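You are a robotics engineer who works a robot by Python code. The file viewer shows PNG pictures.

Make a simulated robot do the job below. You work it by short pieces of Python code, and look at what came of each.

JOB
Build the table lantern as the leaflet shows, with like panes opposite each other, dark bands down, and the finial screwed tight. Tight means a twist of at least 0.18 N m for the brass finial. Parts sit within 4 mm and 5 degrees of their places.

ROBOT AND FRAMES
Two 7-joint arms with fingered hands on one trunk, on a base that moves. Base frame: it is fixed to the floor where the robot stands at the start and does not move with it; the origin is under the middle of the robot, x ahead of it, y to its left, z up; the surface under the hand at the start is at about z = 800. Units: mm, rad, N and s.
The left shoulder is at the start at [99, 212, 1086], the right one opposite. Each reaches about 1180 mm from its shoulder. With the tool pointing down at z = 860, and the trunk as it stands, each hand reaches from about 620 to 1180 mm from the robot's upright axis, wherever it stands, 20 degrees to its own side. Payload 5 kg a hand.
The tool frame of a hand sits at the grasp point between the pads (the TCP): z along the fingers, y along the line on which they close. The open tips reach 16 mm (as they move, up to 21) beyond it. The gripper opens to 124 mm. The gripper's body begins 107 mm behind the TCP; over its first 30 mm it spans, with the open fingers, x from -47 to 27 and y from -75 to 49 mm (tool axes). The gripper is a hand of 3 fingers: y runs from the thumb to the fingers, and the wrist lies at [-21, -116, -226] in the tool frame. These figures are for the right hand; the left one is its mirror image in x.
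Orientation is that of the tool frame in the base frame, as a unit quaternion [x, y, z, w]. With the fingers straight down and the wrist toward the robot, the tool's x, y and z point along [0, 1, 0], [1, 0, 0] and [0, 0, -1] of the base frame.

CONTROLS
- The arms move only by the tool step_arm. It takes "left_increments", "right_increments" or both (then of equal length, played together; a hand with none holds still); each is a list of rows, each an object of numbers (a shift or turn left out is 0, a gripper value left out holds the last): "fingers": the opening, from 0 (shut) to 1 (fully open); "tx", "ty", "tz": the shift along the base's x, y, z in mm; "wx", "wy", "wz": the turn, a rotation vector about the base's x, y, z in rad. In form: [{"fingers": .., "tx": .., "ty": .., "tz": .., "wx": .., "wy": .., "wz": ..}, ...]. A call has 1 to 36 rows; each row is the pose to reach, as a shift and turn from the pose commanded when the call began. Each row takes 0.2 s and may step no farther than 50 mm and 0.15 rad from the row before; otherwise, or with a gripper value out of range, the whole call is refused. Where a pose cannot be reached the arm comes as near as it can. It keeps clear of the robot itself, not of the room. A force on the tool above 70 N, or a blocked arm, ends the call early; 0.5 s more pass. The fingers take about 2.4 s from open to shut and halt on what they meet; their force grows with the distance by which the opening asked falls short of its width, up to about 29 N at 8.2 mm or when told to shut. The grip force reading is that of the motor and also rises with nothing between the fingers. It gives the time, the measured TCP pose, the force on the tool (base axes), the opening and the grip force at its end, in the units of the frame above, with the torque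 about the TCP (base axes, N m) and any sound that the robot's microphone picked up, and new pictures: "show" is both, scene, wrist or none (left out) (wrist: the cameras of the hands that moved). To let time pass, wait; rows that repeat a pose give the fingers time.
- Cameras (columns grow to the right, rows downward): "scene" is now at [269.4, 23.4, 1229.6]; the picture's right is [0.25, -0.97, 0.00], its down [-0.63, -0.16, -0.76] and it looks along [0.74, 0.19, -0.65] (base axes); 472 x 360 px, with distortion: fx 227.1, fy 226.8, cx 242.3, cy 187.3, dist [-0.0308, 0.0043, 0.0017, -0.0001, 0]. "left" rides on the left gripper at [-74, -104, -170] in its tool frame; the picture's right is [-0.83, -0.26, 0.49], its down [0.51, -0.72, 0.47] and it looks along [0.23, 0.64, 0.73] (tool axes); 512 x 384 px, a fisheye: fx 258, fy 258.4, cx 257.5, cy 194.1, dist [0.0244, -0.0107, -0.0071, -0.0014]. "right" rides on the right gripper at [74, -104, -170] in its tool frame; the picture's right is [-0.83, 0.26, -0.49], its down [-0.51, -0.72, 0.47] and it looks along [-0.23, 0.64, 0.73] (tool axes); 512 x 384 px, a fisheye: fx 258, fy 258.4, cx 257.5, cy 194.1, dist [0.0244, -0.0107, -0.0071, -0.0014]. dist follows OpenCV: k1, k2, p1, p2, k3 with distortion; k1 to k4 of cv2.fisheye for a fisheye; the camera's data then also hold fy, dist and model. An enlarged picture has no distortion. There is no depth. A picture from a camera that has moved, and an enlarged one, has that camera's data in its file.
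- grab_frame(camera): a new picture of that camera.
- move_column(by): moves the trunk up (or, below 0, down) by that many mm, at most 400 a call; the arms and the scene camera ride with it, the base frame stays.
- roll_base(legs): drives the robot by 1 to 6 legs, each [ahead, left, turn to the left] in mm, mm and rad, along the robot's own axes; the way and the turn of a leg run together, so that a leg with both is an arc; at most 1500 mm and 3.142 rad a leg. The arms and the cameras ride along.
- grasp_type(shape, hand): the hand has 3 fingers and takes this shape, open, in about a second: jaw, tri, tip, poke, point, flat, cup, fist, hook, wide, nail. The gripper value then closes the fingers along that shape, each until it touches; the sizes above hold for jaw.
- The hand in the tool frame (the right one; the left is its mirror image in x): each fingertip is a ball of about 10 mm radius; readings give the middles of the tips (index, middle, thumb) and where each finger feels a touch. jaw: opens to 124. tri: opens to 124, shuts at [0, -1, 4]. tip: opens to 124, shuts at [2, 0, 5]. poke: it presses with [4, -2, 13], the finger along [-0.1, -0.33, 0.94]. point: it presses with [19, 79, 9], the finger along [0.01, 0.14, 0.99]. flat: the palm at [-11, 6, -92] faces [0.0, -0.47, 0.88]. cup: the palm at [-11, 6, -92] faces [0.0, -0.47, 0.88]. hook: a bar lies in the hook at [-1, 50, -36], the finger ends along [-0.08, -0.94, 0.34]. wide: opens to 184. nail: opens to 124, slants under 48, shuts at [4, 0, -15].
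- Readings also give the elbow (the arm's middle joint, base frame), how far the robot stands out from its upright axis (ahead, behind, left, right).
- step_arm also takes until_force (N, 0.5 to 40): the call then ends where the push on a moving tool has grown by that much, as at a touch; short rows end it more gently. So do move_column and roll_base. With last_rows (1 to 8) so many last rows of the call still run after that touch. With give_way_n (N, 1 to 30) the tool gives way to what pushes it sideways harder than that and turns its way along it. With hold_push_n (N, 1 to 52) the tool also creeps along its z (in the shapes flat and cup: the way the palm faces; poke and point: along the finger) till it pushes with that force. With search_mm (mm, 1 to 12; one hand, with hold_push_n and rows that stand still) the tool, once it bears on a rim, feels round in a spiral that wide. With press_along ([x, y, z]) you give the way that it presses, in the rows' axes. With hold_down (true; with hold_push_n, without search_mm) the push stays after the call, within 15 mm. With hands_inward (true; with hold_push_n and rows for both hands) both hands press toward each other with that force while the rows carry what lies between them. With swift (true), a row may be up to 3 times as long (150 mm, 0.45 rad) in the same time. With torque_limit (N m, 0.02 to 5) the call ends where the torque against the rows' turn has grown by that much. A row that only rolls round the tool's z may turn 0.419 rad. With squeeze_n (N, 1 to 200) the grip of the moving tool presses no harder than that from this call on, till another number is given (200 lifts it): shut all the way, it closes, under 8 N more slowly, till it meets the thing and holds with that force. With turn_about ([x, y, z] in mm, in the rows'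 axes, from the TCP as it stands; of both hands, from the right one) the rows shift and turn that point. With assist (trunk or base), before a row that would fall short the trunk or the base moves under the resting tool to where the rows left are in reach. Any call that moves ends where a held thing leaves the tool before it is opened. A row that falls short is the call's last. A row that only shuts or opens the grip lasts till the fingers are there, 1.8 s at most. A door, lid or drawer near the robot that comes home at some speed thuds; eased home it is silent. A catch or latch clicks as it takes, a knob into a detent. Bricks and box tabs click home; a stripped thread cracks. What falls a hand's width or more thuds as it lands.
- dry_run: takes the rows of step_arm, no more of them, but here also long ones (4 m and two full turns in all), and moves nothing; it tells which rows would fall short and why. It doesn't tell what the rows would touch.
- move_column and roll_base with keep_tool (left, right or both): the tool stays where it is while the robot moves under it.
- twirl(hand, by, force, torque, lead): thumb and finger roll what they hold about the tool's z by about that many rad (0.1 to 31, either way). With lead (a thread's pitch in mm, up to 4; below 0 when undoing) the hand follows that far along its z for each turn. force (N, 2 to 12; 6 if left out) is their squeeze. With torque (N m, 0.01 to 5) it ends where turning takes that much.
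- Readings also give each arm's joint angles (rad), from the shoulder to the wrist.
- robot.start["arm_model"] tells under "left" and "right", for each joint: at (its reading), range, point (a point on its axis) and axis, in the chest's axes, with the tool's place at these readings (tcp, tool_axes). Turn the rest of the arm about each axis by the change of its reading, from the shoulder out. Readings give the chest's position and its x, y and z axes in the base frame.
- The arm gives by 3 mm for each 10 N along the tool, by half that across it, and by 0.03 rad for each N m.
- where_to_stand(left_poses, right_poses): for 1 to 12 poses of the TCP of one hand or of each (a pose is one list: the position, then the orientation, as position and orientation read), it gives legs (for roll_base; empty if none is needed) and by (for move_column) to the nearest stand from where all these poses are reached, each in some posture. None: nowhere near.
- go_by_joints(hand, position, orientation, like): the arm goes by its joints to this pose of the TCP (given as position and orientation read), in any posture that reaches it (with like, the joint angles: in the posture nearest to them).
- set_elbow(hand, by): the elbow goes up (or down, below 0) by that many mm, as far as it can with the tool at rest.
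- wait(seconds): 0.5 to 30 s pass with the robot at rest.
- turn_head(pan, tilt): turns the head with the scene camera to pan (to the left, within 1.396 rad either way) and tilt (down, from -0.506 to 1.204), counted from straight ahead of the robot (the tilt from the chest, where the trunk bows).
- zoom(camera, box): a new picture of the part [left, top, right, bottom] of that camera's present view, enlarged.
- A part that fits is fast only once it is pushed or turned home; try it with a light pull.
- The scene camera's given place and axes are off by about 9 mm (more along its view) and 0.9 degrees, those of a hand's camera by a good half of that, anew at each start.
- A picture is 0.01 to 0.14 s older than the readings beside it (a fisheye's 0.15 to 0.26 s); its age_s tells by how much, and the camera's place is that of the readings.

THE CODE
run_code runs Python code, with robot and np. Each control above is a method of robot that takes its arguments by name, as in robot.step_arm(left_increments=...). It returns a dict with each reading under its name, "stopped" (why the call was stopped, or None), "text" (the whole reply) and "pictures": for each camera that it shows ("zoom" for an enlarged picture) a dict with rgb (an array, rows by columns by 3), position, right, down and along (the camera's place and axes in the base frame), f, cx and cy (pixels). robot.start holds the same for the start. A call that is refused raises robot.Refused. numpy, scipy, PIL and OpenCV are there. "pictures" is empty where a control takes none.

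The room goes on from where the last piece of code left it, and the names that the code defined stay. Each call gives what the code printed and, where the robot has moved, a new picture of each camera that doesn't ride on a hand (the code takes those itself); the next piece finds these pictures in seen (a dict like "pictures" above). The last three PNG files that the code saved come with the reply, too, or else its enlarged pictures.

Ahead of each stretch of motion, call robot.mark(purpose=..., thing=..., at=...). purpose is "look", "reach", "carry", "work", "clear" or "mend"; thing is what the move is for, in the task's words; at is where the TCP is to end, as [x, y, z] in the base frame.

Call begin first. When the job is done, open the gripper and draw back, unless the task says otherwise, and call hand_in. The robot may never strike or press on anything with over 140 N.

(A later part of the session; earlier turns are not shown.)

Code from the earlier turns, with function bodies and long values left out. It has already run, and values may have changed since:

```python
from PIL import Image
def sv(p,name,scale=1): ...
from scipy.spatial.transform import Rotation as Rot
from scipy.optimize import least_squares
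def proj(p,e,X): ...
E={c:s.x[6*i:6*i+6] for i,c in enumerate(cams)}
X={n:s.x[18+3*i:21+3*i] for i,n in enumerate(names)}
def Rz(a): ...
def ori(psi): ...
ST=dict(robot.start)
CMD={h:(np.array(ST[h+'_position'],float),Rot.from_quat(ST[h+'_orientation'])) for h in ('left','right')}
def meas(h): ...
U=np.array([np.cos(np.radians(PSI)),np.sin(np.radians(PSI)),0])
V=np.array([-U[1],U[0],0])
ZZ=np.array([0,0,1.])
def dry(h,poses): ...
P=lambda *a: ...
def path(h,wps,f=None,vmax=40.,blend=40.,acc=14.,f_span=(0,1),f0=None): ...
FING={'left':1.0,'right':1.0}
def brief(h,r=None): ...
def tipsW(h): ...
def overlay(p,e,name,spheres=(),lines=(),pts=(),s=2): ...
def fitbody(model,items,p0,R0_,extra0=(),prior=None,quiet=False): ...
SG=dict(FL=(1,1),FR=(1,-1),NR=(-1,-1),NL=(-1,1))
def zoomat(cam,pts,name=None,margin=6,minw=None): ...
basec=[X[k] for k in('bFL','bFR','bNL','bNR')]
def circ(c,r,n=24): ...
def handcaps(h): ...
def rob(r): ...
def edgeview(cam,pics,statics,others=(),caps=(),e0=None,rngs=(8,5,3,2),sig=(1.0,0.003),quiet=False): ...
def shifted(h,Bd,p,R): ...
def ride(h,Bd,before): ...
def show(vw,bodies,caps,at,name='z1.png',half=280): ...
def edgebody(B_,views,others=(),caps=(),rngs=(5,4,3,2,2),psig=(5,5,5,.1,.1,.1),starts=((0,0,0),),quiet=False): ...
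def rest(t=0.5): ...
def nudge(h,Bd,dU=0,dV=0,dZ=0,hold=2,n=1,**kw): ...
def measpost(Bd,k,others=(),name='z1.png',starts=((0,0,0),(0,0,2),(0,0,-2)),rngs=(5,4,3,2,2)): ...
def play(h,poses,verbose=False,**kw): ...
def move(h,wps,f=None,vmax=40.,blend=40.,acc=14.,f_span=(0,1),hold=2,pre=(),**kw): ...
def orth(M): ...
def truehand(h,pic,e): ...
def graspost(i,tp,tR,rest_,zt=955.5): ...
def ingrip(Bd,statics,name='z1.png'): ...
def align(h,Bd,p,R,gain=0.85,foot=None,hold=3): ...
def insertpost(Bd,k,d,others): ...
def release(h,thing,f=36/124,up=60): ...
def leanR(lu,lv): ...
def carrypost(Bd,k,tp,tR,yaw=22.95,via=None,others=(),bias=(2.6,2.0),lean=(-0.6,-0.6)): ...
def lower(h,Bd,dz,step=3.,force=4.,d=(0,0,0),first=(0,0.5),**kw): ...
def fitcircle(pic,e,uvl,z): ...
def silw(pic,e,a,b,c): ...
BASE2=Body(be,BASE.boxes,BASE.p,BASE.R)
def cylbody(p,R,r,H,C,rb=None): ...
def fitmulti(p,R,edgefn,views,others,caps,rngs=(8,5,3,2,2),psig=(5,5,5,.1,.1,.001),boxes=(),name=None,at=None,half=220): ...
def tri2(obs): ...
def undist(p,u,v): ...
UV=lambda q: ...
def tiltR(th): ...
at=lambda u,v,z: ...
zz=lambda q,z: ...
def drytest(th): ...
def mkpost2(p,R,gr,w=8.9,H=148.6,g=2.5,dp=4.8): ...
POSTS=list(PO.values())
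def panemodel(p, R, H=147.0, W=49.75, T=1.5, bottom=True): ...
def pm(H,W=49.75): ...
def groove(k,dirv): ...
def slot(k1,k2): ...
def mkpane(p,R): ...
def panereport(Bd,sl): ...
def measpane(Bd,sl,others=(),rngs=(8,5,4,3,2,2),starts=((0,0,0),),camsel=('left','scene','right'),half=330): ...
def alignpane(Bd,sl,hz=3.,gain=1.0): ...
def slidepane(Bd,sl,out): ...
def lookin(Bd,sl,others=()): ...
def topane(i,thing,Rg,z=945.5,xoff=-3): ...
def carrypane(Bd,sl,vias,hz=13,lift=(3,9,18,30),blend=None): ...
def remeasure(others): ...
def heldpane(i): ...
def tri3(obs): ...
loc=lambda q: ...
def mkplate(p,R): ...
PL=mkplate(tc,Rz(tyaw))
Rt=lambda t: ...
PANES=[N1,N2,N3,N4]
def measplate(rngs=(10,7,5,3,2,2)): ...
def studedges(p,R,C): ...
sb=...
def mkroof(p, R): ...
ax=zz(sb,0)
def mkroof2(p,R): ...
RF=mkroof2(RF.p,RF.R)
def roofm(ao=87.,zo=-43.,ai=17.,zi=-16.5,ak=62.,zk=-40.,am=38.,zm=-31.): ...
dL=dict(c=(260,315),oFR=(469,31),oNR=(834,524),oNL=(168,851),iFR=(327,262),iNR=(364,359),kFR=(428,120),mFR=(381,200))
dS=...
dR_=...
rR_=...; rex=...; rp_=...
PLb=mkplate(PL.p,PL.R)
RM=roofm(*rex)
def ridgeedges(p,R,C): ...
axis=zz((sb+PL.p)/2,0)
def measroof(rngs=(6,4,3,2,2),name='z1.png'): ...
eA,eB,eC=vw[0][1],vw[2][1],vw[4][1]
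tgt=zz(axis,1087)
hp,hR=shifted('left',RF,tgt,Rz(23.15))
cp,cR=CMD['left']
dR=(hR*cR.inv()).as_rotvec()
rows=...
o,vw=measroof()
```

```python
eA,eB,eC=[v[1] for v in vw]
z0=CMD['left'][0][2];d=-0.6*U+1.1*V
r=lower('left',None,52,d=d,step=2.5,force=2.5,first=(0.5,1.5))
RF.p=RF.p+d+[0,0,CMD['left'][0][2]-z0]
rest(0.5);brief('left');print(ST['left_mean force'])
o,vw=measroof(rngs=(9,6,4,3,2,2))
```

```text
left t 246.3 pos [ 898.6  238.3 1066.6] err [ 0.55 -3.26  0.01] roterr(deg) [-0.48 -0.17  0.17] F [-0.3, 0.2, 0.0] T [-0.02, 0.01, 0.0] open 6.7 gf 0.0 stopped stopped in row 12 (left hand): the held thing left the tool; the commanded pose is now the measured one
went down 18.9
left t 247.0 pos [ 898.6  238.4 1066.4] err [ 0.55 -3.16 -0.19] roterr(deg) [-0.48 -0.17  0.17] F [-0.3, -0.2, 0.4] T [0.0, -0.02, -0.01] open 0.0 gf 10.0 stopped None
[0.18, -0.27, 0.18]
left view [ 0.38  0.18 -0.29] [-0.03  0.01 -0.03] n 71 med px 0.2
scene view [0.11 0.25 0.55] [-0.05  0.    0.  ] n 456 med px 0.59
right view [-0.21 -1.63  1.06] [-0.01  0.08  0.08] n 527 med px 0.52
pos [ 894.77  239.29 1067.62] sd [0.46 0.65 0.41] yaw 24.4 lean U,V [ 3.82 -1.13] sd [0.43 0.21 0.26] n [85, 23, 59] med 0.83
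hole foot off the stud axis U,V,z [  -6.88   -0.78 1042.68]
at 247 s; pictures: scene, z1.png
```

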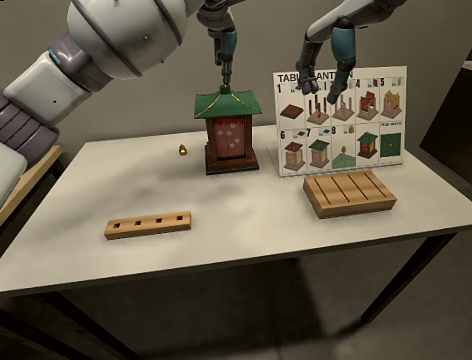

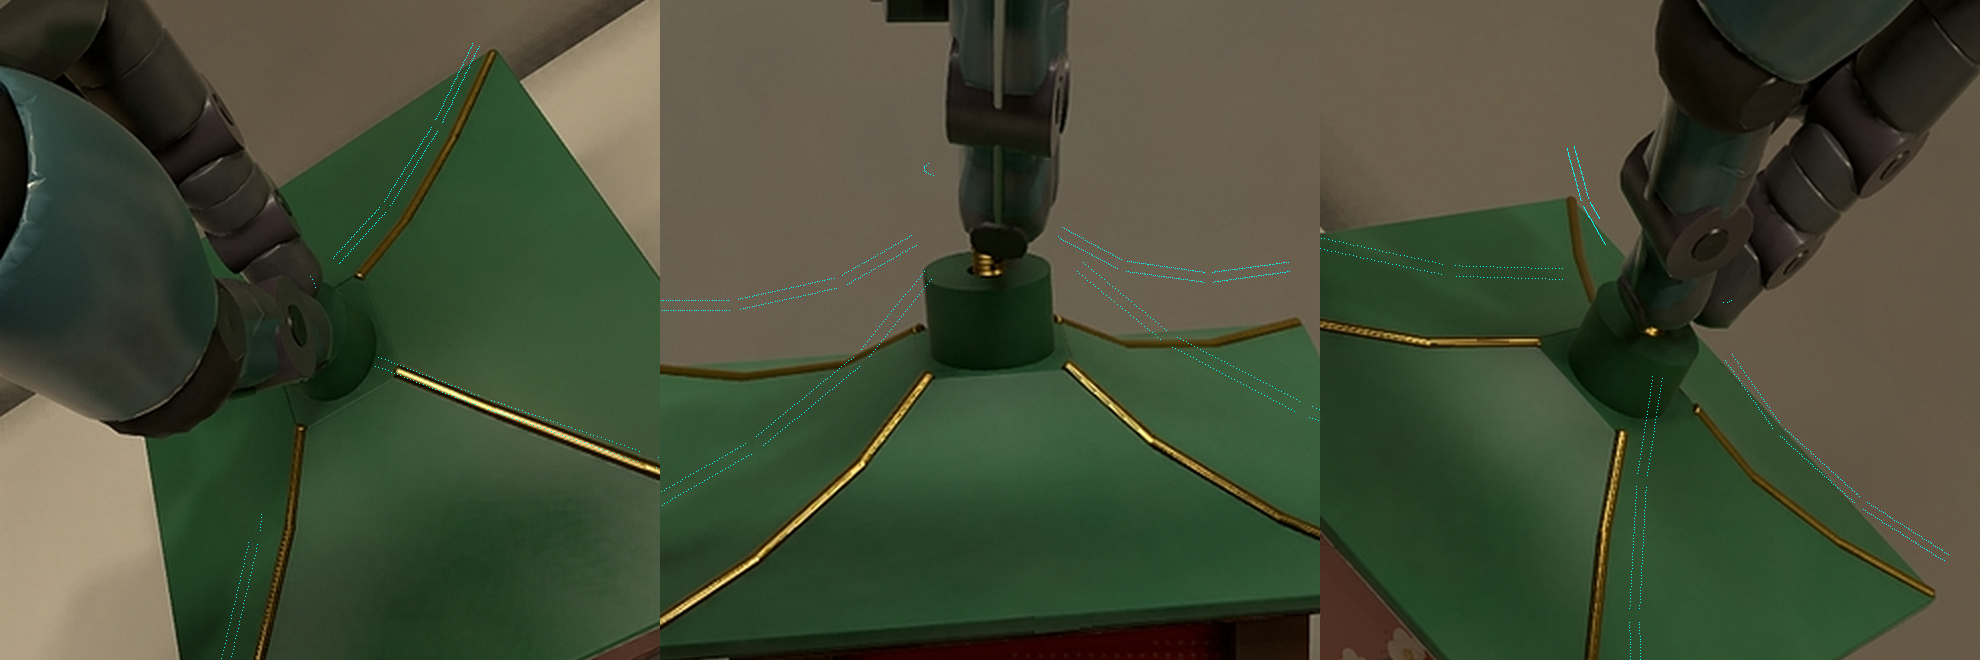

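```python
print(r['text'].split('\n')[-3:])
CMD['left']=meas('left');FING['left']=0.0
RF.p=zz(axis,1044);RF.R=Rz(23.15)
o,vw=measroof(rngs=(12,9,6,4,3,2,2))
S_=zoomat('scene',basec+[RF.p+[0,0,30]],'z2.png',margin=8)
```

```text
['chest axes: [[0.8078, 0.0001, -0.5895], [0.0, 1.0, 0.0001], [0.5895, -0.0001, 0.8078]]', 'head pan, tilt: [0.25, 0.705]', 'stopped in row 12 (left hand): the held thing left the tool; the commanded pose is now the measured one']
left view [ 0.11 -0.7  -0.78] [-0.07  0.05  0.  ] n 105 med px 0.22
scene view [0.15 0.16 0.52] [-0.04 -0.    0.02] n 478 med px 0.59
right view [-0.22 -1.43  1.01] [-0.01  0.07  0.09] n 538 med px 0.5
pos [ 898.64  243.62 1044.09] sd [0.1  0.09 0.07] yaw 22.43 lean U,V [-0.06  0.18] sd [0.07 0.04 0.07] n [289, 423, 375] med 0.43
hole foot off the stud axis U,V,z [   0.07    1.13 1019.09]
at 247 s; pictures: z1.png, z2.png
```

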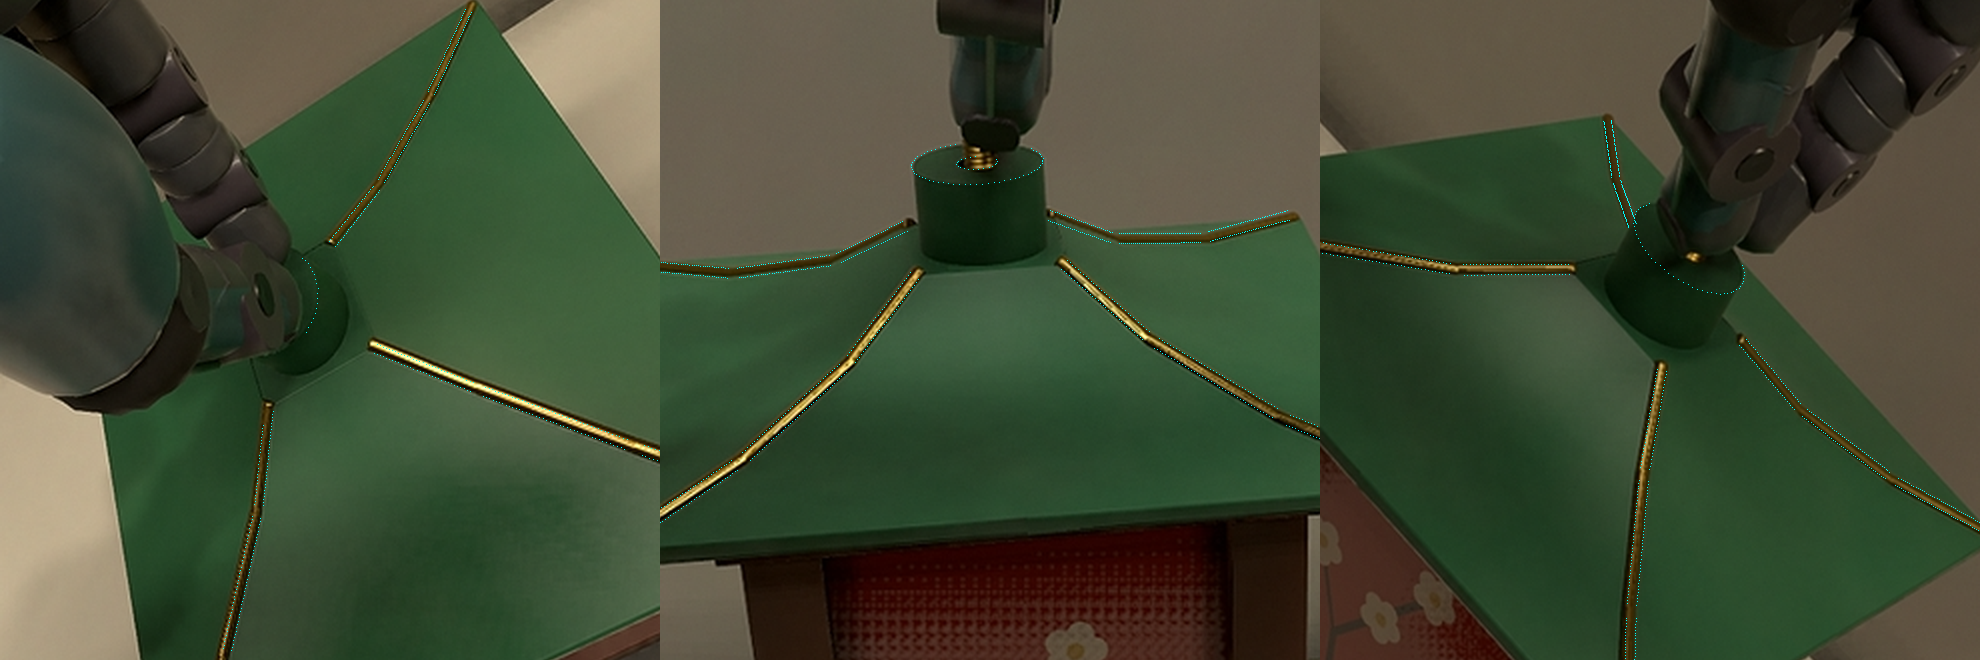

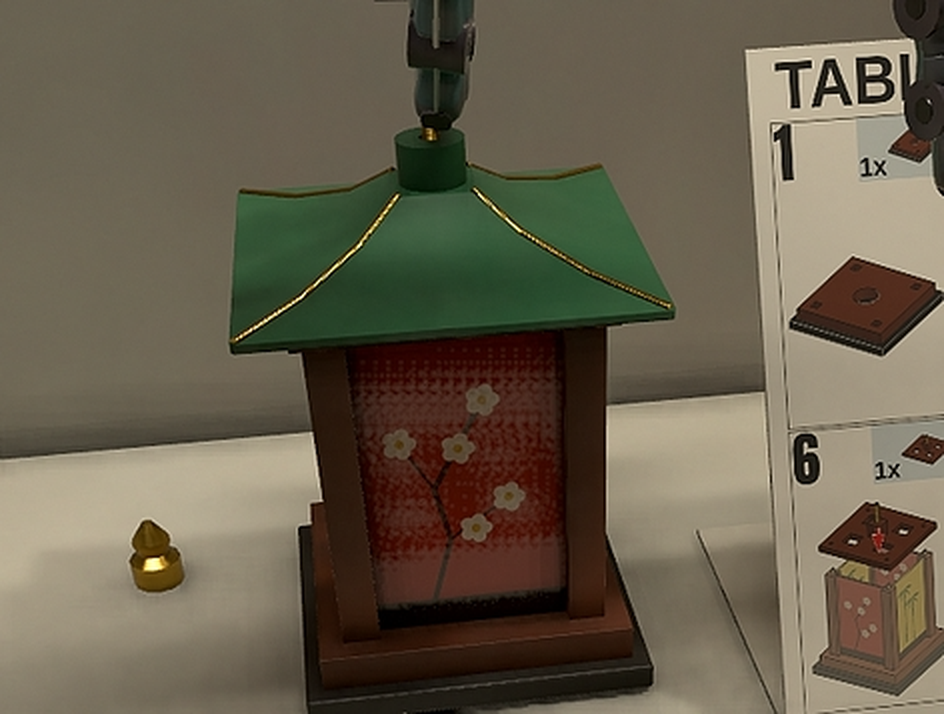

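```python
fin=X['fin']
pts=[fin+[dx,dy,dz] for dx in(-20,20) for dy in(-20,20) for dz in(-40,8)]
fS=zoomat('scene',pts,'f_scene.png',margin=4,minw=40)
fL=robot.grab_frame(camera='left')['pictures']['left']; sv(fL,'f_left.png',2)
fR=robot.grab_frame(camera='right')['pictures']['right']; sv(fR,'f_right.png',2)
print(ST['text'])
```

```text
t: 247.0
left_position: [898.6, 238.4, 1066.4]
left_orientation: [0.574, 0.818, 0.021, 0.006]
left_ft_force: [-0.3, -0.2, 0.4]
left_mean force: [0.18, -0.27, 0.18]
left_ft_torque: [0.0, -0.02, -0.01]
left_opening: 0.0
left_grasp_force: 10.0
left_shape: tip
left_fingertips: [[-3.9, 6.9, 5.3], [12.7, -4.6, -60.7], [0.0, -7.7, 4.0]]
left_joint angles: [2.149, 0.677, -1.052, 1.56, 0.871, -1.74, 0.986]
left_elbow: [493.4, 488.2, 1085.3]
right_position: [785.6, -5.3, 1081.1]
right_orientation: [0.384, 0.923, 0.0, -0.001]
right_ft_force: [-0.2, 0.6, -0.7]
right_mean force: [-0.13, -0.22, 0.02]
right_ft_torque: [-0.01, 0.02, -0.04]
right_opening: 46.5
right_grasp_force: 0.0
right_shape: jaw
right_fingertips: [[8.6, 31.9, 4.0], [-14.9, 32.4, 4.7], [-0.4, -32.9, 3.0]]
right_joint angles: [2.52, 0.635, -1.543, 1.686, 1.66, -1.136, 0.323]
right_elbow: [481.8, -467.2, 1214.0]
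trunk travel left (down, up): [-276.0, 288.0]
robot x, y, heading: [-1.0, 0.1, 0.0]
stands out: [951.0, 297.0, 583.0, 546.0]
chest position: [82.8, -0.4, 1099.9]
chest axes: [[0.8077, 0.0, -0.5896], [0.0, 1.0, 0.0], [0.5896, 0.0, 0.8077]]
head pan, tilt: [0.25, 0.705]
at 247 s; pictures: f_scene.png, f_left.png, f_right.png
```

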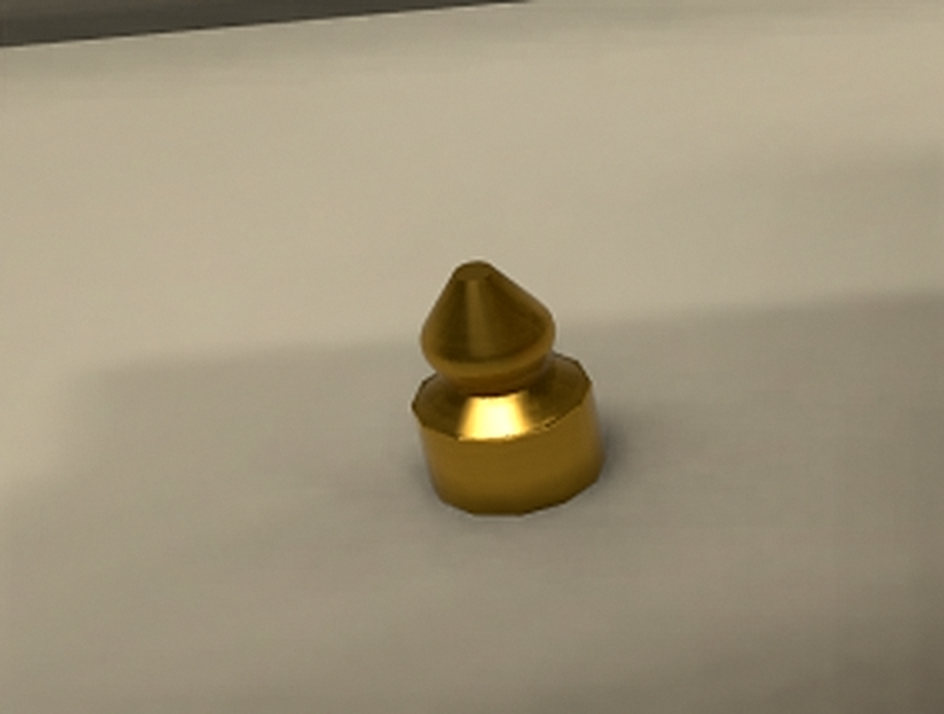

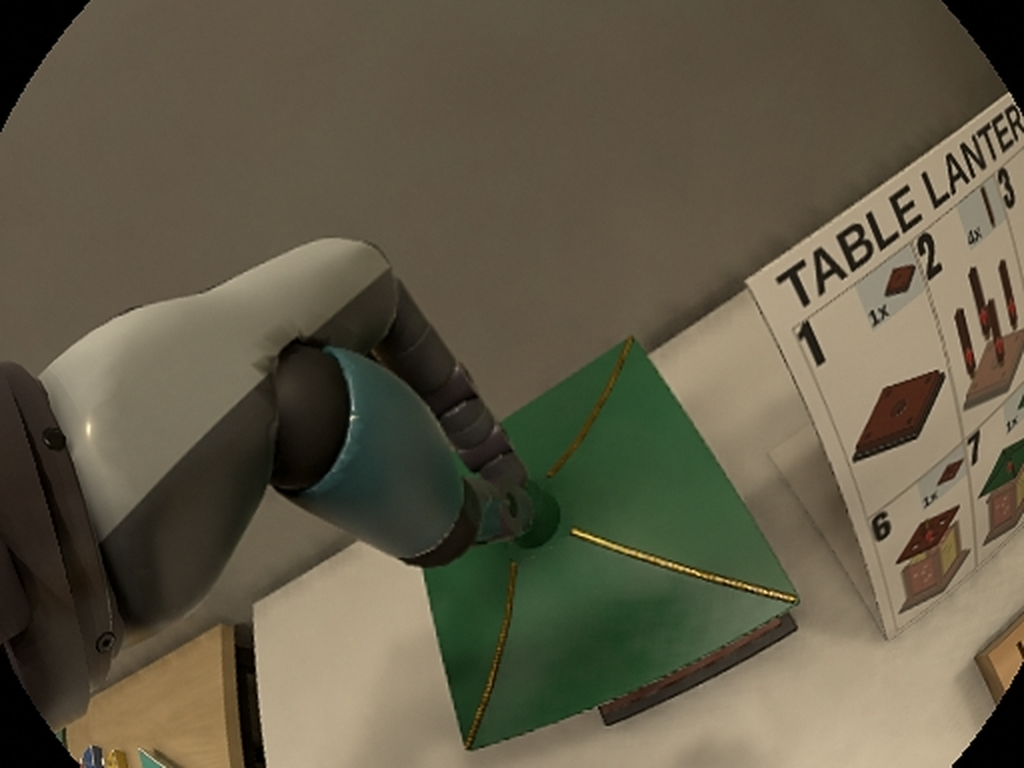

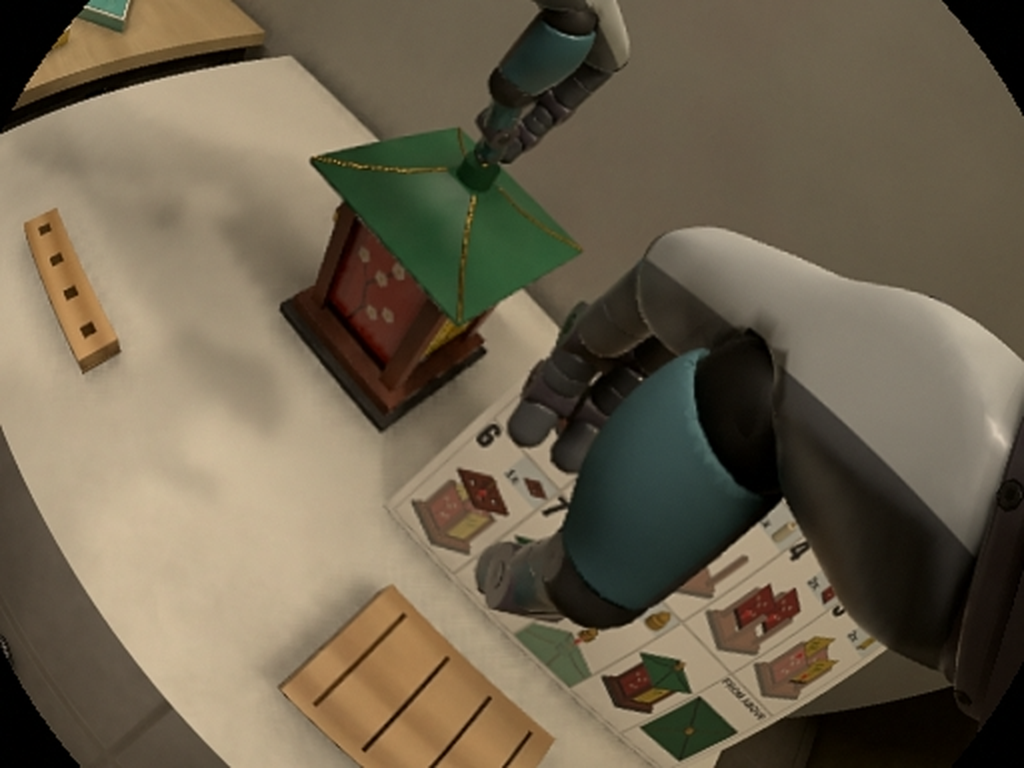

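```python
print(eA,eB,eC,E)
im=Image.open('f_scene.png').crop((380,230,640,540)).resize((1040,1240),Image.LANCZOS)
a=np.array(im).astype(float); a=(255*(a/255)**0.6).astype(np.uint8); Image.fromarray(a).save('f_big.png')
```

```text
[ 2.27  0.18 -6.43  0.   -0.   -0.  ] [ -2.67 -13.66  -3.06  -0.01  -0.02   0.02] [-2.32 -0.4   3.4   0.   -0.    0.  ] {'scene': array([ -2.65, -13.73,  -3.07,  -0.01,  -0.02,   0.02]), 'left': array([ 2.45,  0.35, -7.08,  0.  , -0.  , -0.  ]), 'right': array([-2.41,  0.65,  3.4 ,  0.  , -0.  ,  0.  ])}
at 247 s; pictures: f_big.png
```

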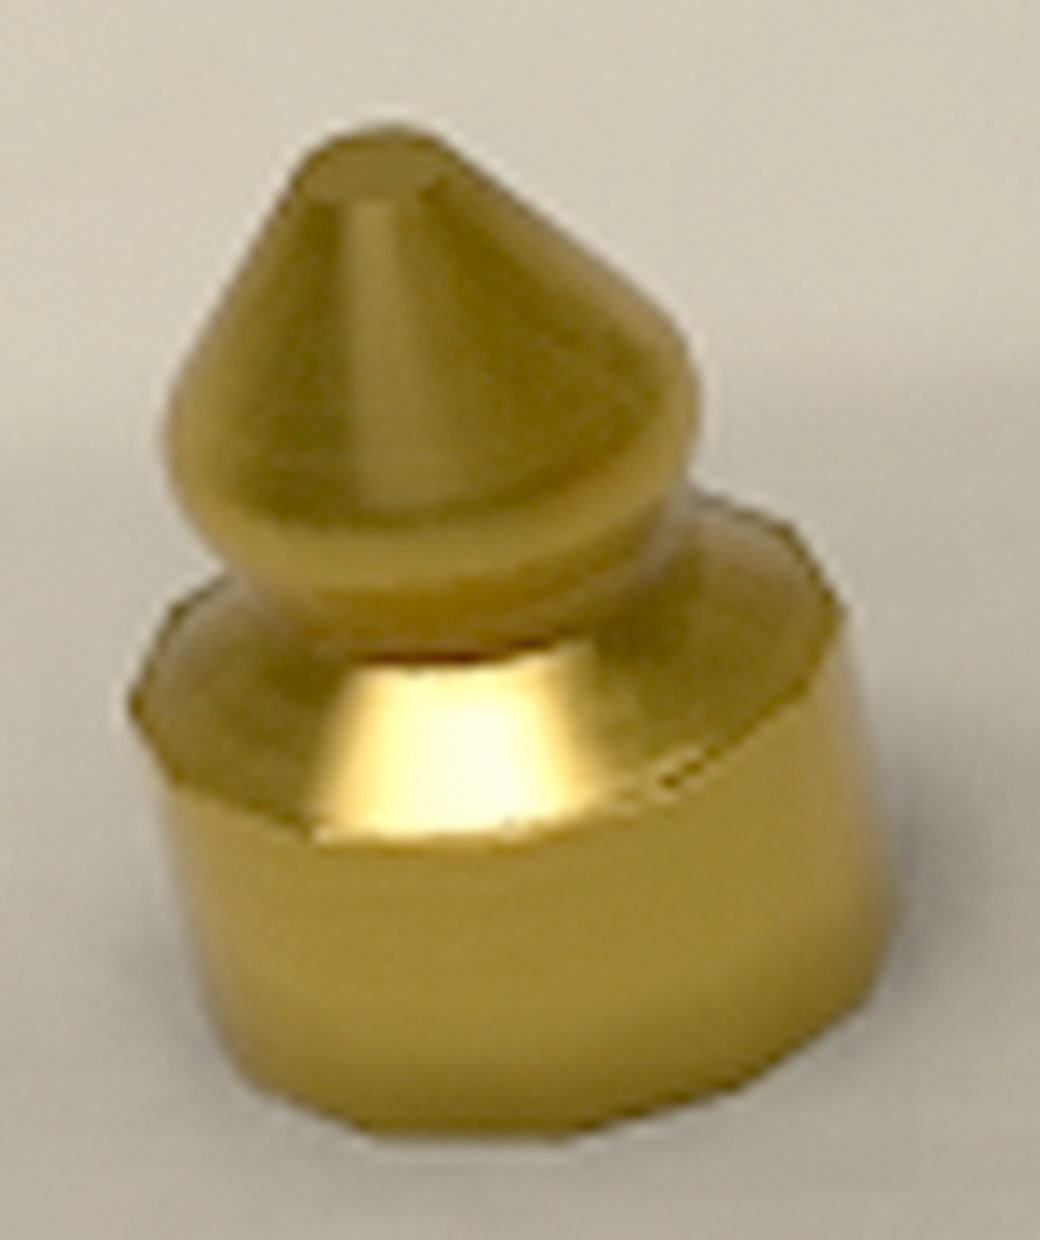

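```python
c4=lambda u,v:((380+(u+.5)/4)/2-.5,(230+(v+.5)/4)/2-.5)
top=[(175,605),(126,705),(168,780),(320,840),(510,842),(690,780),(815,690),(847,612),(790,520)]
bot={2:(240,1080),3:(372,1140),4:(560,1140),5:(735,1090),6:(870,1005),7:(900,905)}
def fm(x,z0=802.):
    cx,cy,r,h,a0,H=x
    vt=lambda k,z:P(cx+r*np.cos(a0+k*np.pi/6),cy+r*np.sin(a0+k*np.pi/6),z)
    q=[vt(k,z0+h) for k in range(9)]+[vt(k,z0) for k in bot]+[P(cx,cy,z0+H)]
    return (proj(fS,eB,np.array(q))-np.array([c4(*a) for a in top+list(bot.values())+[(372,165)]])).ravel()
s=least_squares(fm,[897,420,13.7,14,np.radians(100),35]);print(s.x,np.degrees(s.x[4]),np.abs(s.fun).max())
print('flat normals at',(np.degrees(s.x[4])+15)%30, 'across flats',2*s.x[2]*np.cos(np.pi/12))
FINx=s.x.copy()
for psi in(-25,-10,5):
    print(psi,dry('left',[(zz(CMD['left'][0],1090),CMD['left'][1]),(P(885,445,1060),ori(psi)),(P(897,420.5,870),ori(psi)),(P(897,420.5,816),ori(psi))]))
```

```text
[896.23 419.3   13.99  13.7    1.52  35.55] 87.31729848765877 1.7367980712980398
flat normals at 12.317298487658775 across flats 27.019071910205042
-25 every row is in reach
left fingertips at the last pose, as now bent (base frame): [[901.0, 414.0, 811.0], [897.0, 434.0, 876.0], [889.0, 424.0, 813.0]]
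-10 every row is in reach
left fingertips at the last pose, as now bent (base frame): [[903.0, 415.0, 811.0], [894.0, 433.0, 876.0], [889.0, 422.0, 813.0]]
5 every row is in reach
left fingertips at the last pose, as now bent (base frame): [[904.0, 417.0, 811.0], [891.0, 432.0, 876.0], [889.0, 420.0, 813.0]]
at 247 s; pictures: scene
```

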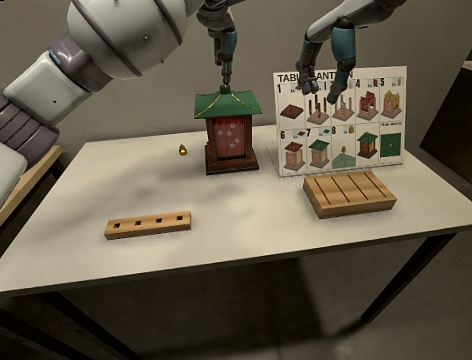

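```python
psiF=-17.7; RFi=ori(psiF)
fin0=P(896.6,419.9,802.)
tgt=fin0-RFi.apply([1.0,-0.6,0])+P(0,1.5,0)
cp,cR=CMD['left']
robot.mark(purpose='reach',thing='finial',at=zz(tgt,817).tolist())
wps=[(zz(cp,1100),ori(22)),(zz(tgt+30*V-6*U,1085),RFi),(zz(tgt+22*V-4*U,915),RFi),(zz(tgt,862),RFi),(zz(tgt,848),RFi)]
ps=path('left',wps,f=44/124,vmax=42,blend=[25,70,30,6],f_span=(0.18,0.6))
# clearance of the hand against the roof's box
def clr(p,R):
    pts=[(p+R.apply(q),r) for q,r in [([-4,32,4],10),([0,-32,4],10),([-6,60,-45],16),([-6,50,-85],20),([12,50,-85],20),([0,-55,-60],25),([8,-10,-120],50),([-27,49,-120],0),([-27,-75,-120],0),([15,-60,-170],50),([-74,-104,-170],30)]]
    out=[]
    for q,r in pts:
        u,v,z=UV(q);m=max(abs(u),abs(v));zt=1044 if m<20 else 1000+max(0,(90-m))*0.5
        d=np.linalg.norm([max(0,abs(u)-91),max(0,abs(v)-91),max(0,z-zt,993-z)]) ;out.append(d-r)
    return min(out)
print([round(clr(p,R)) for p,R,f in ps])
print(len(ps))
```

```text
[36, 54, 59, 69, 77, 82, 79, 68, 45, 39, 33, 26, 26, 32]
14
at 247 s; pictures: none, as the robot has not moved
```

```python
r=play('left',ps+[ps[-1]]*2)
pts=[fin0+[dx,dy,dz] for dx in(-30,30) for dy in(-30,30) for dz in(0,60)]
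gL=zoomat('left',pts+list(tipsW('left')[[0,2]]),'g_left.png',margin=8)
gS=zoomat('scene',pts+list(tipsW('left')[[0,2]]),'g_scene.png',margin=4)
gLw=zoomat('left',basec+[fin0],'g_leftw.png',margin=8)
print(ST['left_fingertips'],tipsW('left'))
```

```text
left t 250.3 pos [899.  418.9 847.4] err [ 2.13 -1.36 -0.6 ] roterr(deg) [-0.23  0.12  0.13] F [0.5, 0.4, 0.3] T [-0.02, 0.01, -0.02] open 42.4 gf 0.1 stopped None
[[-1.7, 30.6, 4.7], [12.3, -4.1, -57.2], [0.4, -31.6, 3.6]] [[927.65 408.03 842.68]
 [898.92 432.09 904.55]
 [868.99 428.8  843.82]]
at 250 s; pictures: scene, g_left.png, g_scene.png, g_leftw.png
```

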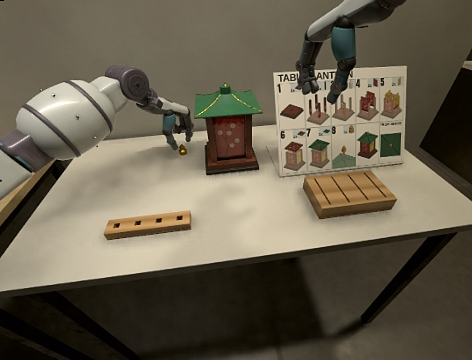

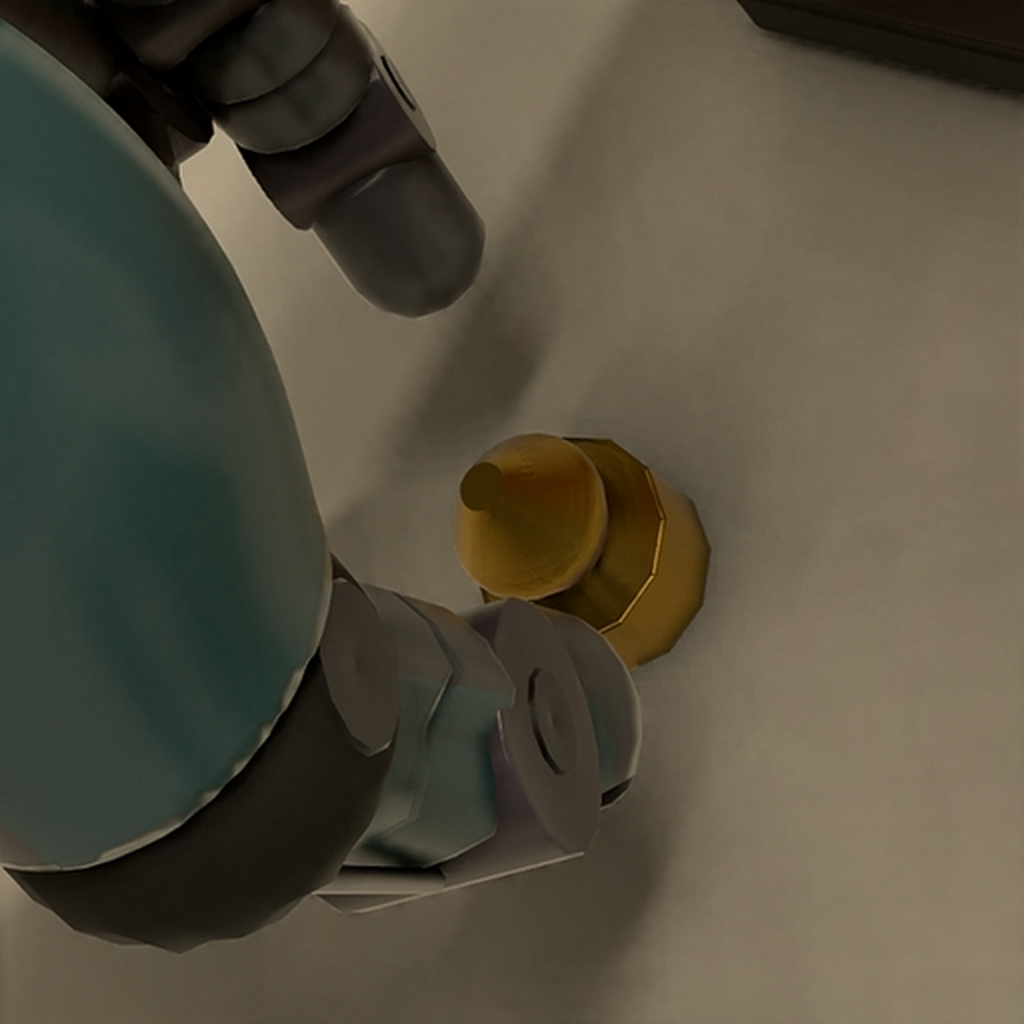

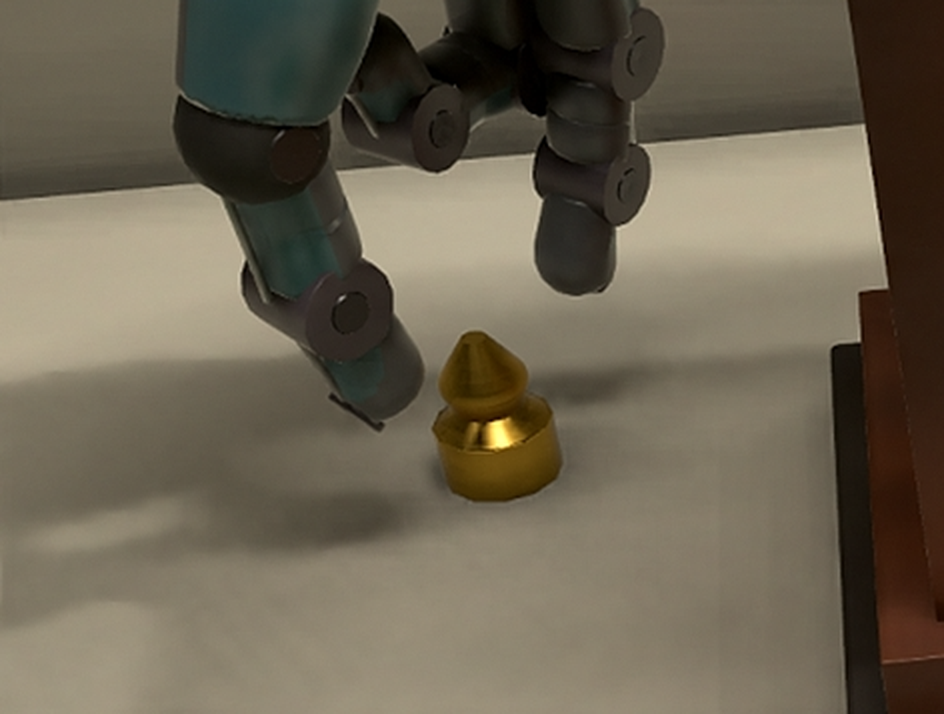

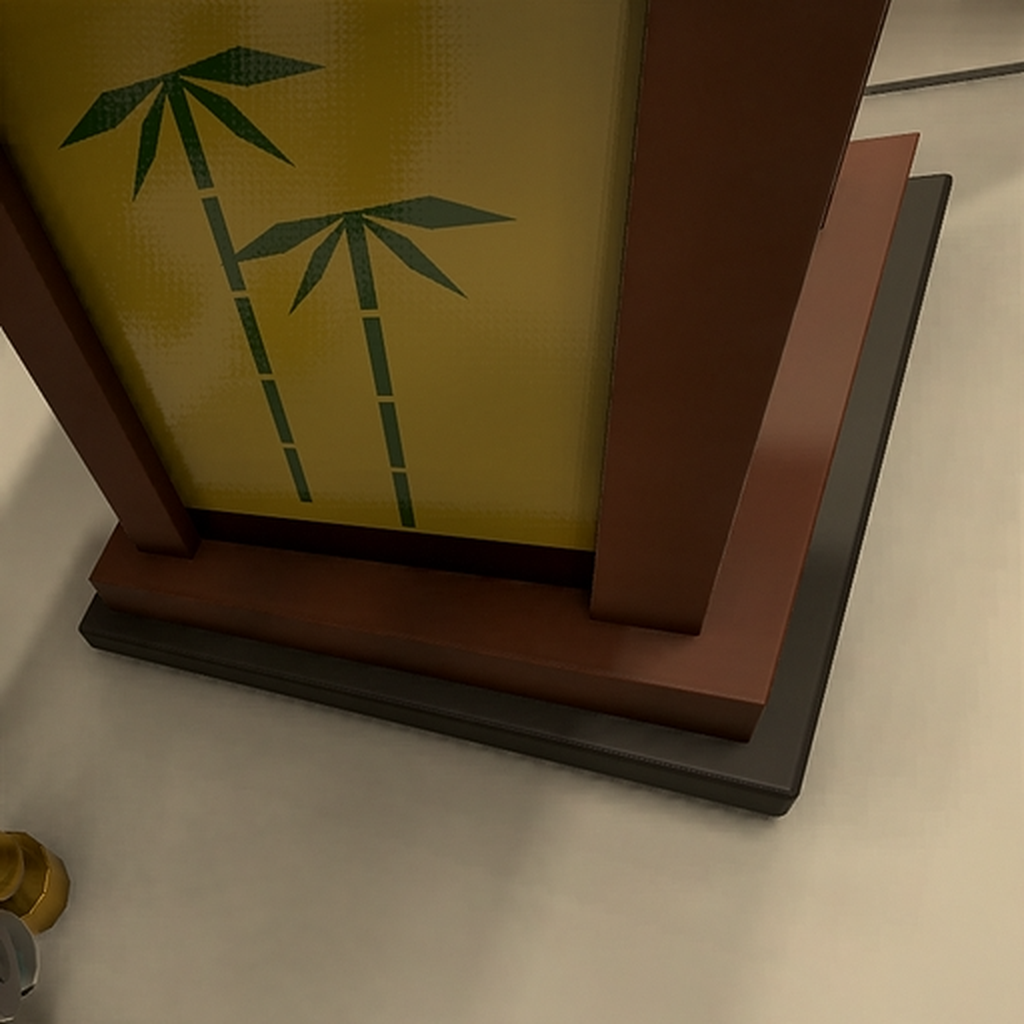

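```python
caps=handcaps('left')+handcaps('right')
eA=edgeview('left',[gLw],[BASE2]+POSTS,PANES,caps,sig=(1.2,0.002))
c2=lambda u,v:((u+.5)/2-.5,(v+.5)/2-.5)
topL=[(610,440),(649,470),(665,519),(654,575),(619,622)];botL={1:(693,502),2:(711,549),3:(702,603),4:(670,650)}
def fm2(x):
    cx,cy,r,h,a0,H,z0=x
    vt=lambda k,z:P(cx+r*np.cos(a0-k*np.pi/6),cy+r*np.sin(a0-k*np.pi/6),z)
    q=[vt(k,z0+h) for k in range(5)]+[vt(k,z0) for k in botL]+[P(cx,cy,z0+H)]
    return (proj(gL,eA,np.array(q))-np.array([c2(*a) for a in topL+list(botL.values())+[(481,486)]])).ravel()
s=least_squares(lambda x:np.concatenate([fm2(x),[(x[6]-802)/0.3]]),[897,420,14,14,np.radians(-60),35,802]);print(s.x,np.degrees(s.x[4]),np.abs(s.fun).max())
hp,hR=truehand('left',gL,eA);print('true hand',hp,'meas',meas('left')[0],np.degrees((hR*meas('left')[1].inv()).as_rotvec()))
fc=P(s.x[0],s.x[1],s.x[6]);print('finial foot in hand',hR.inv().apply(fc-hp))
T=np.array(ST['left_fingertips'])
overlay(gL,eA,'o1.png',spheres=[(hp+hR.apply(T[k]),10) for k in(0,2)],pts=[fc+[0,0,35.5]])
overlay(gS,eB,'o2.png',spheres=[(hp+hR.apply(T[k]),10) for k in(0,2)],pts=[fc+[0,0,35.5]])
```

```text
left view [1.38 0.62 2.24] [-0.08 -0.15  0.02] n 231 med px 0.26
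[896.37 420.48  13.68  13.97  -1.11  35.98 802.  ] -63.567955800786834 0.7696128068514554
true hand [897.78 419.19 847.04] meas [899.  418.9 847.4] [0.34 0.14 0.18]
finial foot in hand [ 0.78 -1.52 45.04]
at 250 s; pictures: o1.png, o2.png
```

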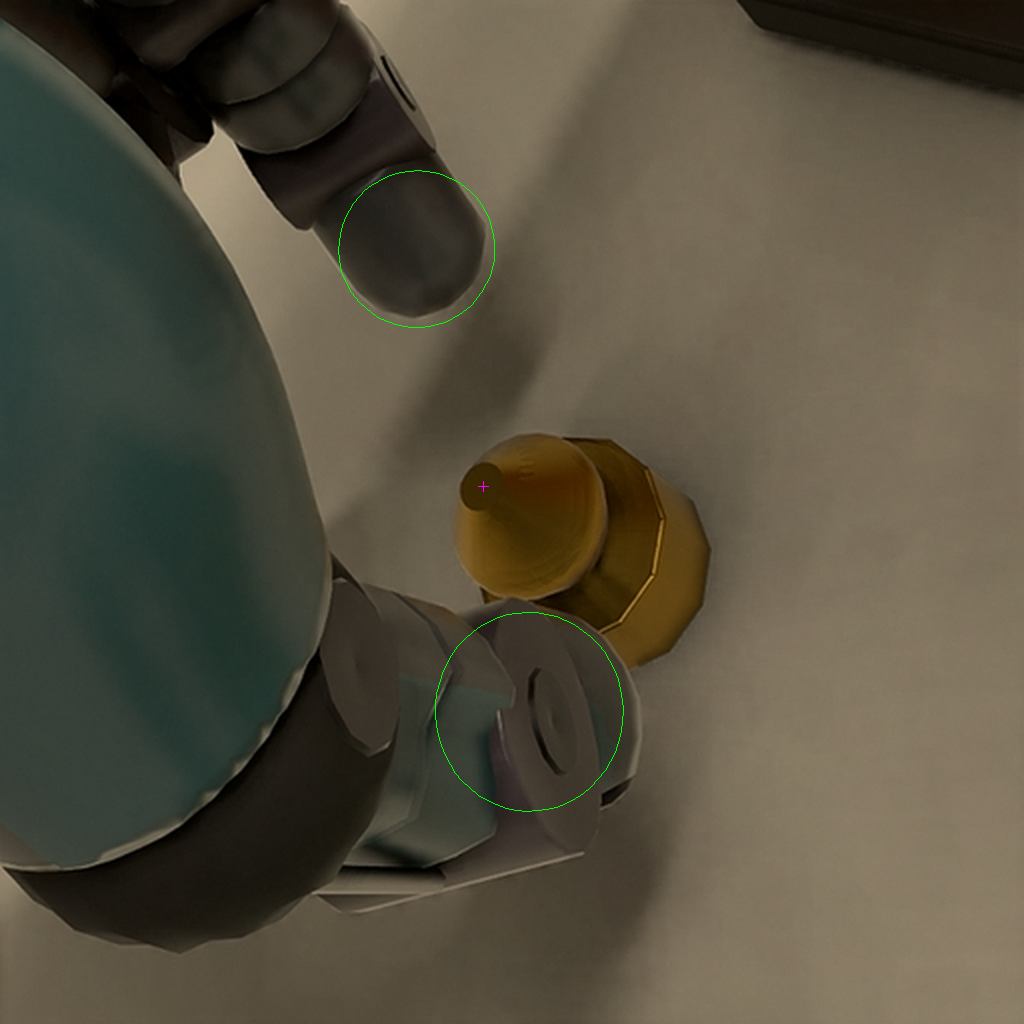

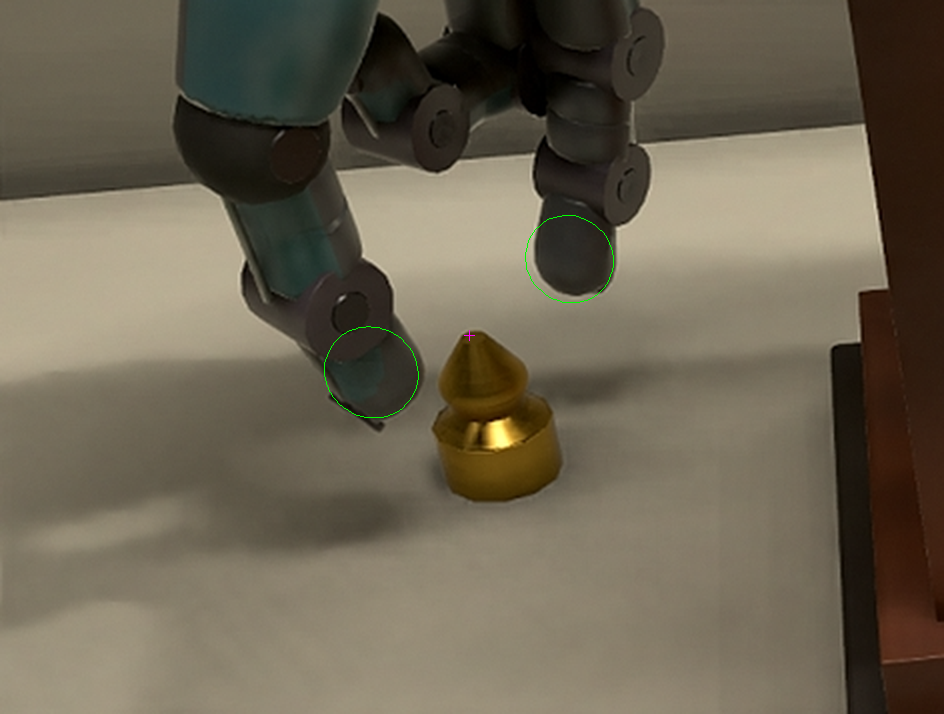

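```python
cp,cR=CMD['left'];d=hR.apply([0.0,-0.9,0])
zs=[4,9,14,19,23,26,28,29.5,30.5,30.5,30.5]
b4=meas('left')
r=play('left',[(cp+d*min(1,(i+1)/3)-ZZ*z,cR,None) for i,z in enumerate(zs)],until_force=2.5)
print('down',b4[0]-meas('left')[0])
pts=[fc+[dx,dy,dz] for dx in(-30,30) for dy in(-30,30) for dz in(0,45)]
gL=zoomat('left',pts,'g_left.png',margin=8)
gS=zoomat('scene',pts,'g_scene.png',margin=4)
gLw=zoomat('left',basec+[fin0],margin=8)
eA=edgeview('left',[gLw],[BASE2]+POSTS,PANES,handcaps('left'),sig=(1.2,0.002))
hp,hR=truehand('left',gL,eA);print('finial foot in hand',hR.inv().apply(fc-hp),ST['left_fingertips'])
```

```text
left t 252.7 pos [895.3 420.1 818.9] err [-0.71 -0.43  1.4 ] roterr(deg) [-0.23  0.12  0.13] F [-0.7, 0.0, 0.0] T [0.01, 0.01, 0.02] open 42.4 gf 0.1 stopped None
down [ 3.7 -1.2 28.5]
left view [1.45 0.38 0.96] [-0.04 -0.1   0.01] n 215 med px 0.29
finial foot in hand [ 0.01  0.37 15.42] [[-1.7, 30.6, 4.7], [12.3, -4.1, -57.2], [0.4, -31.6, 3.6]]
at 253 s; pictures: scene, g_left.png, g_scene.png
```

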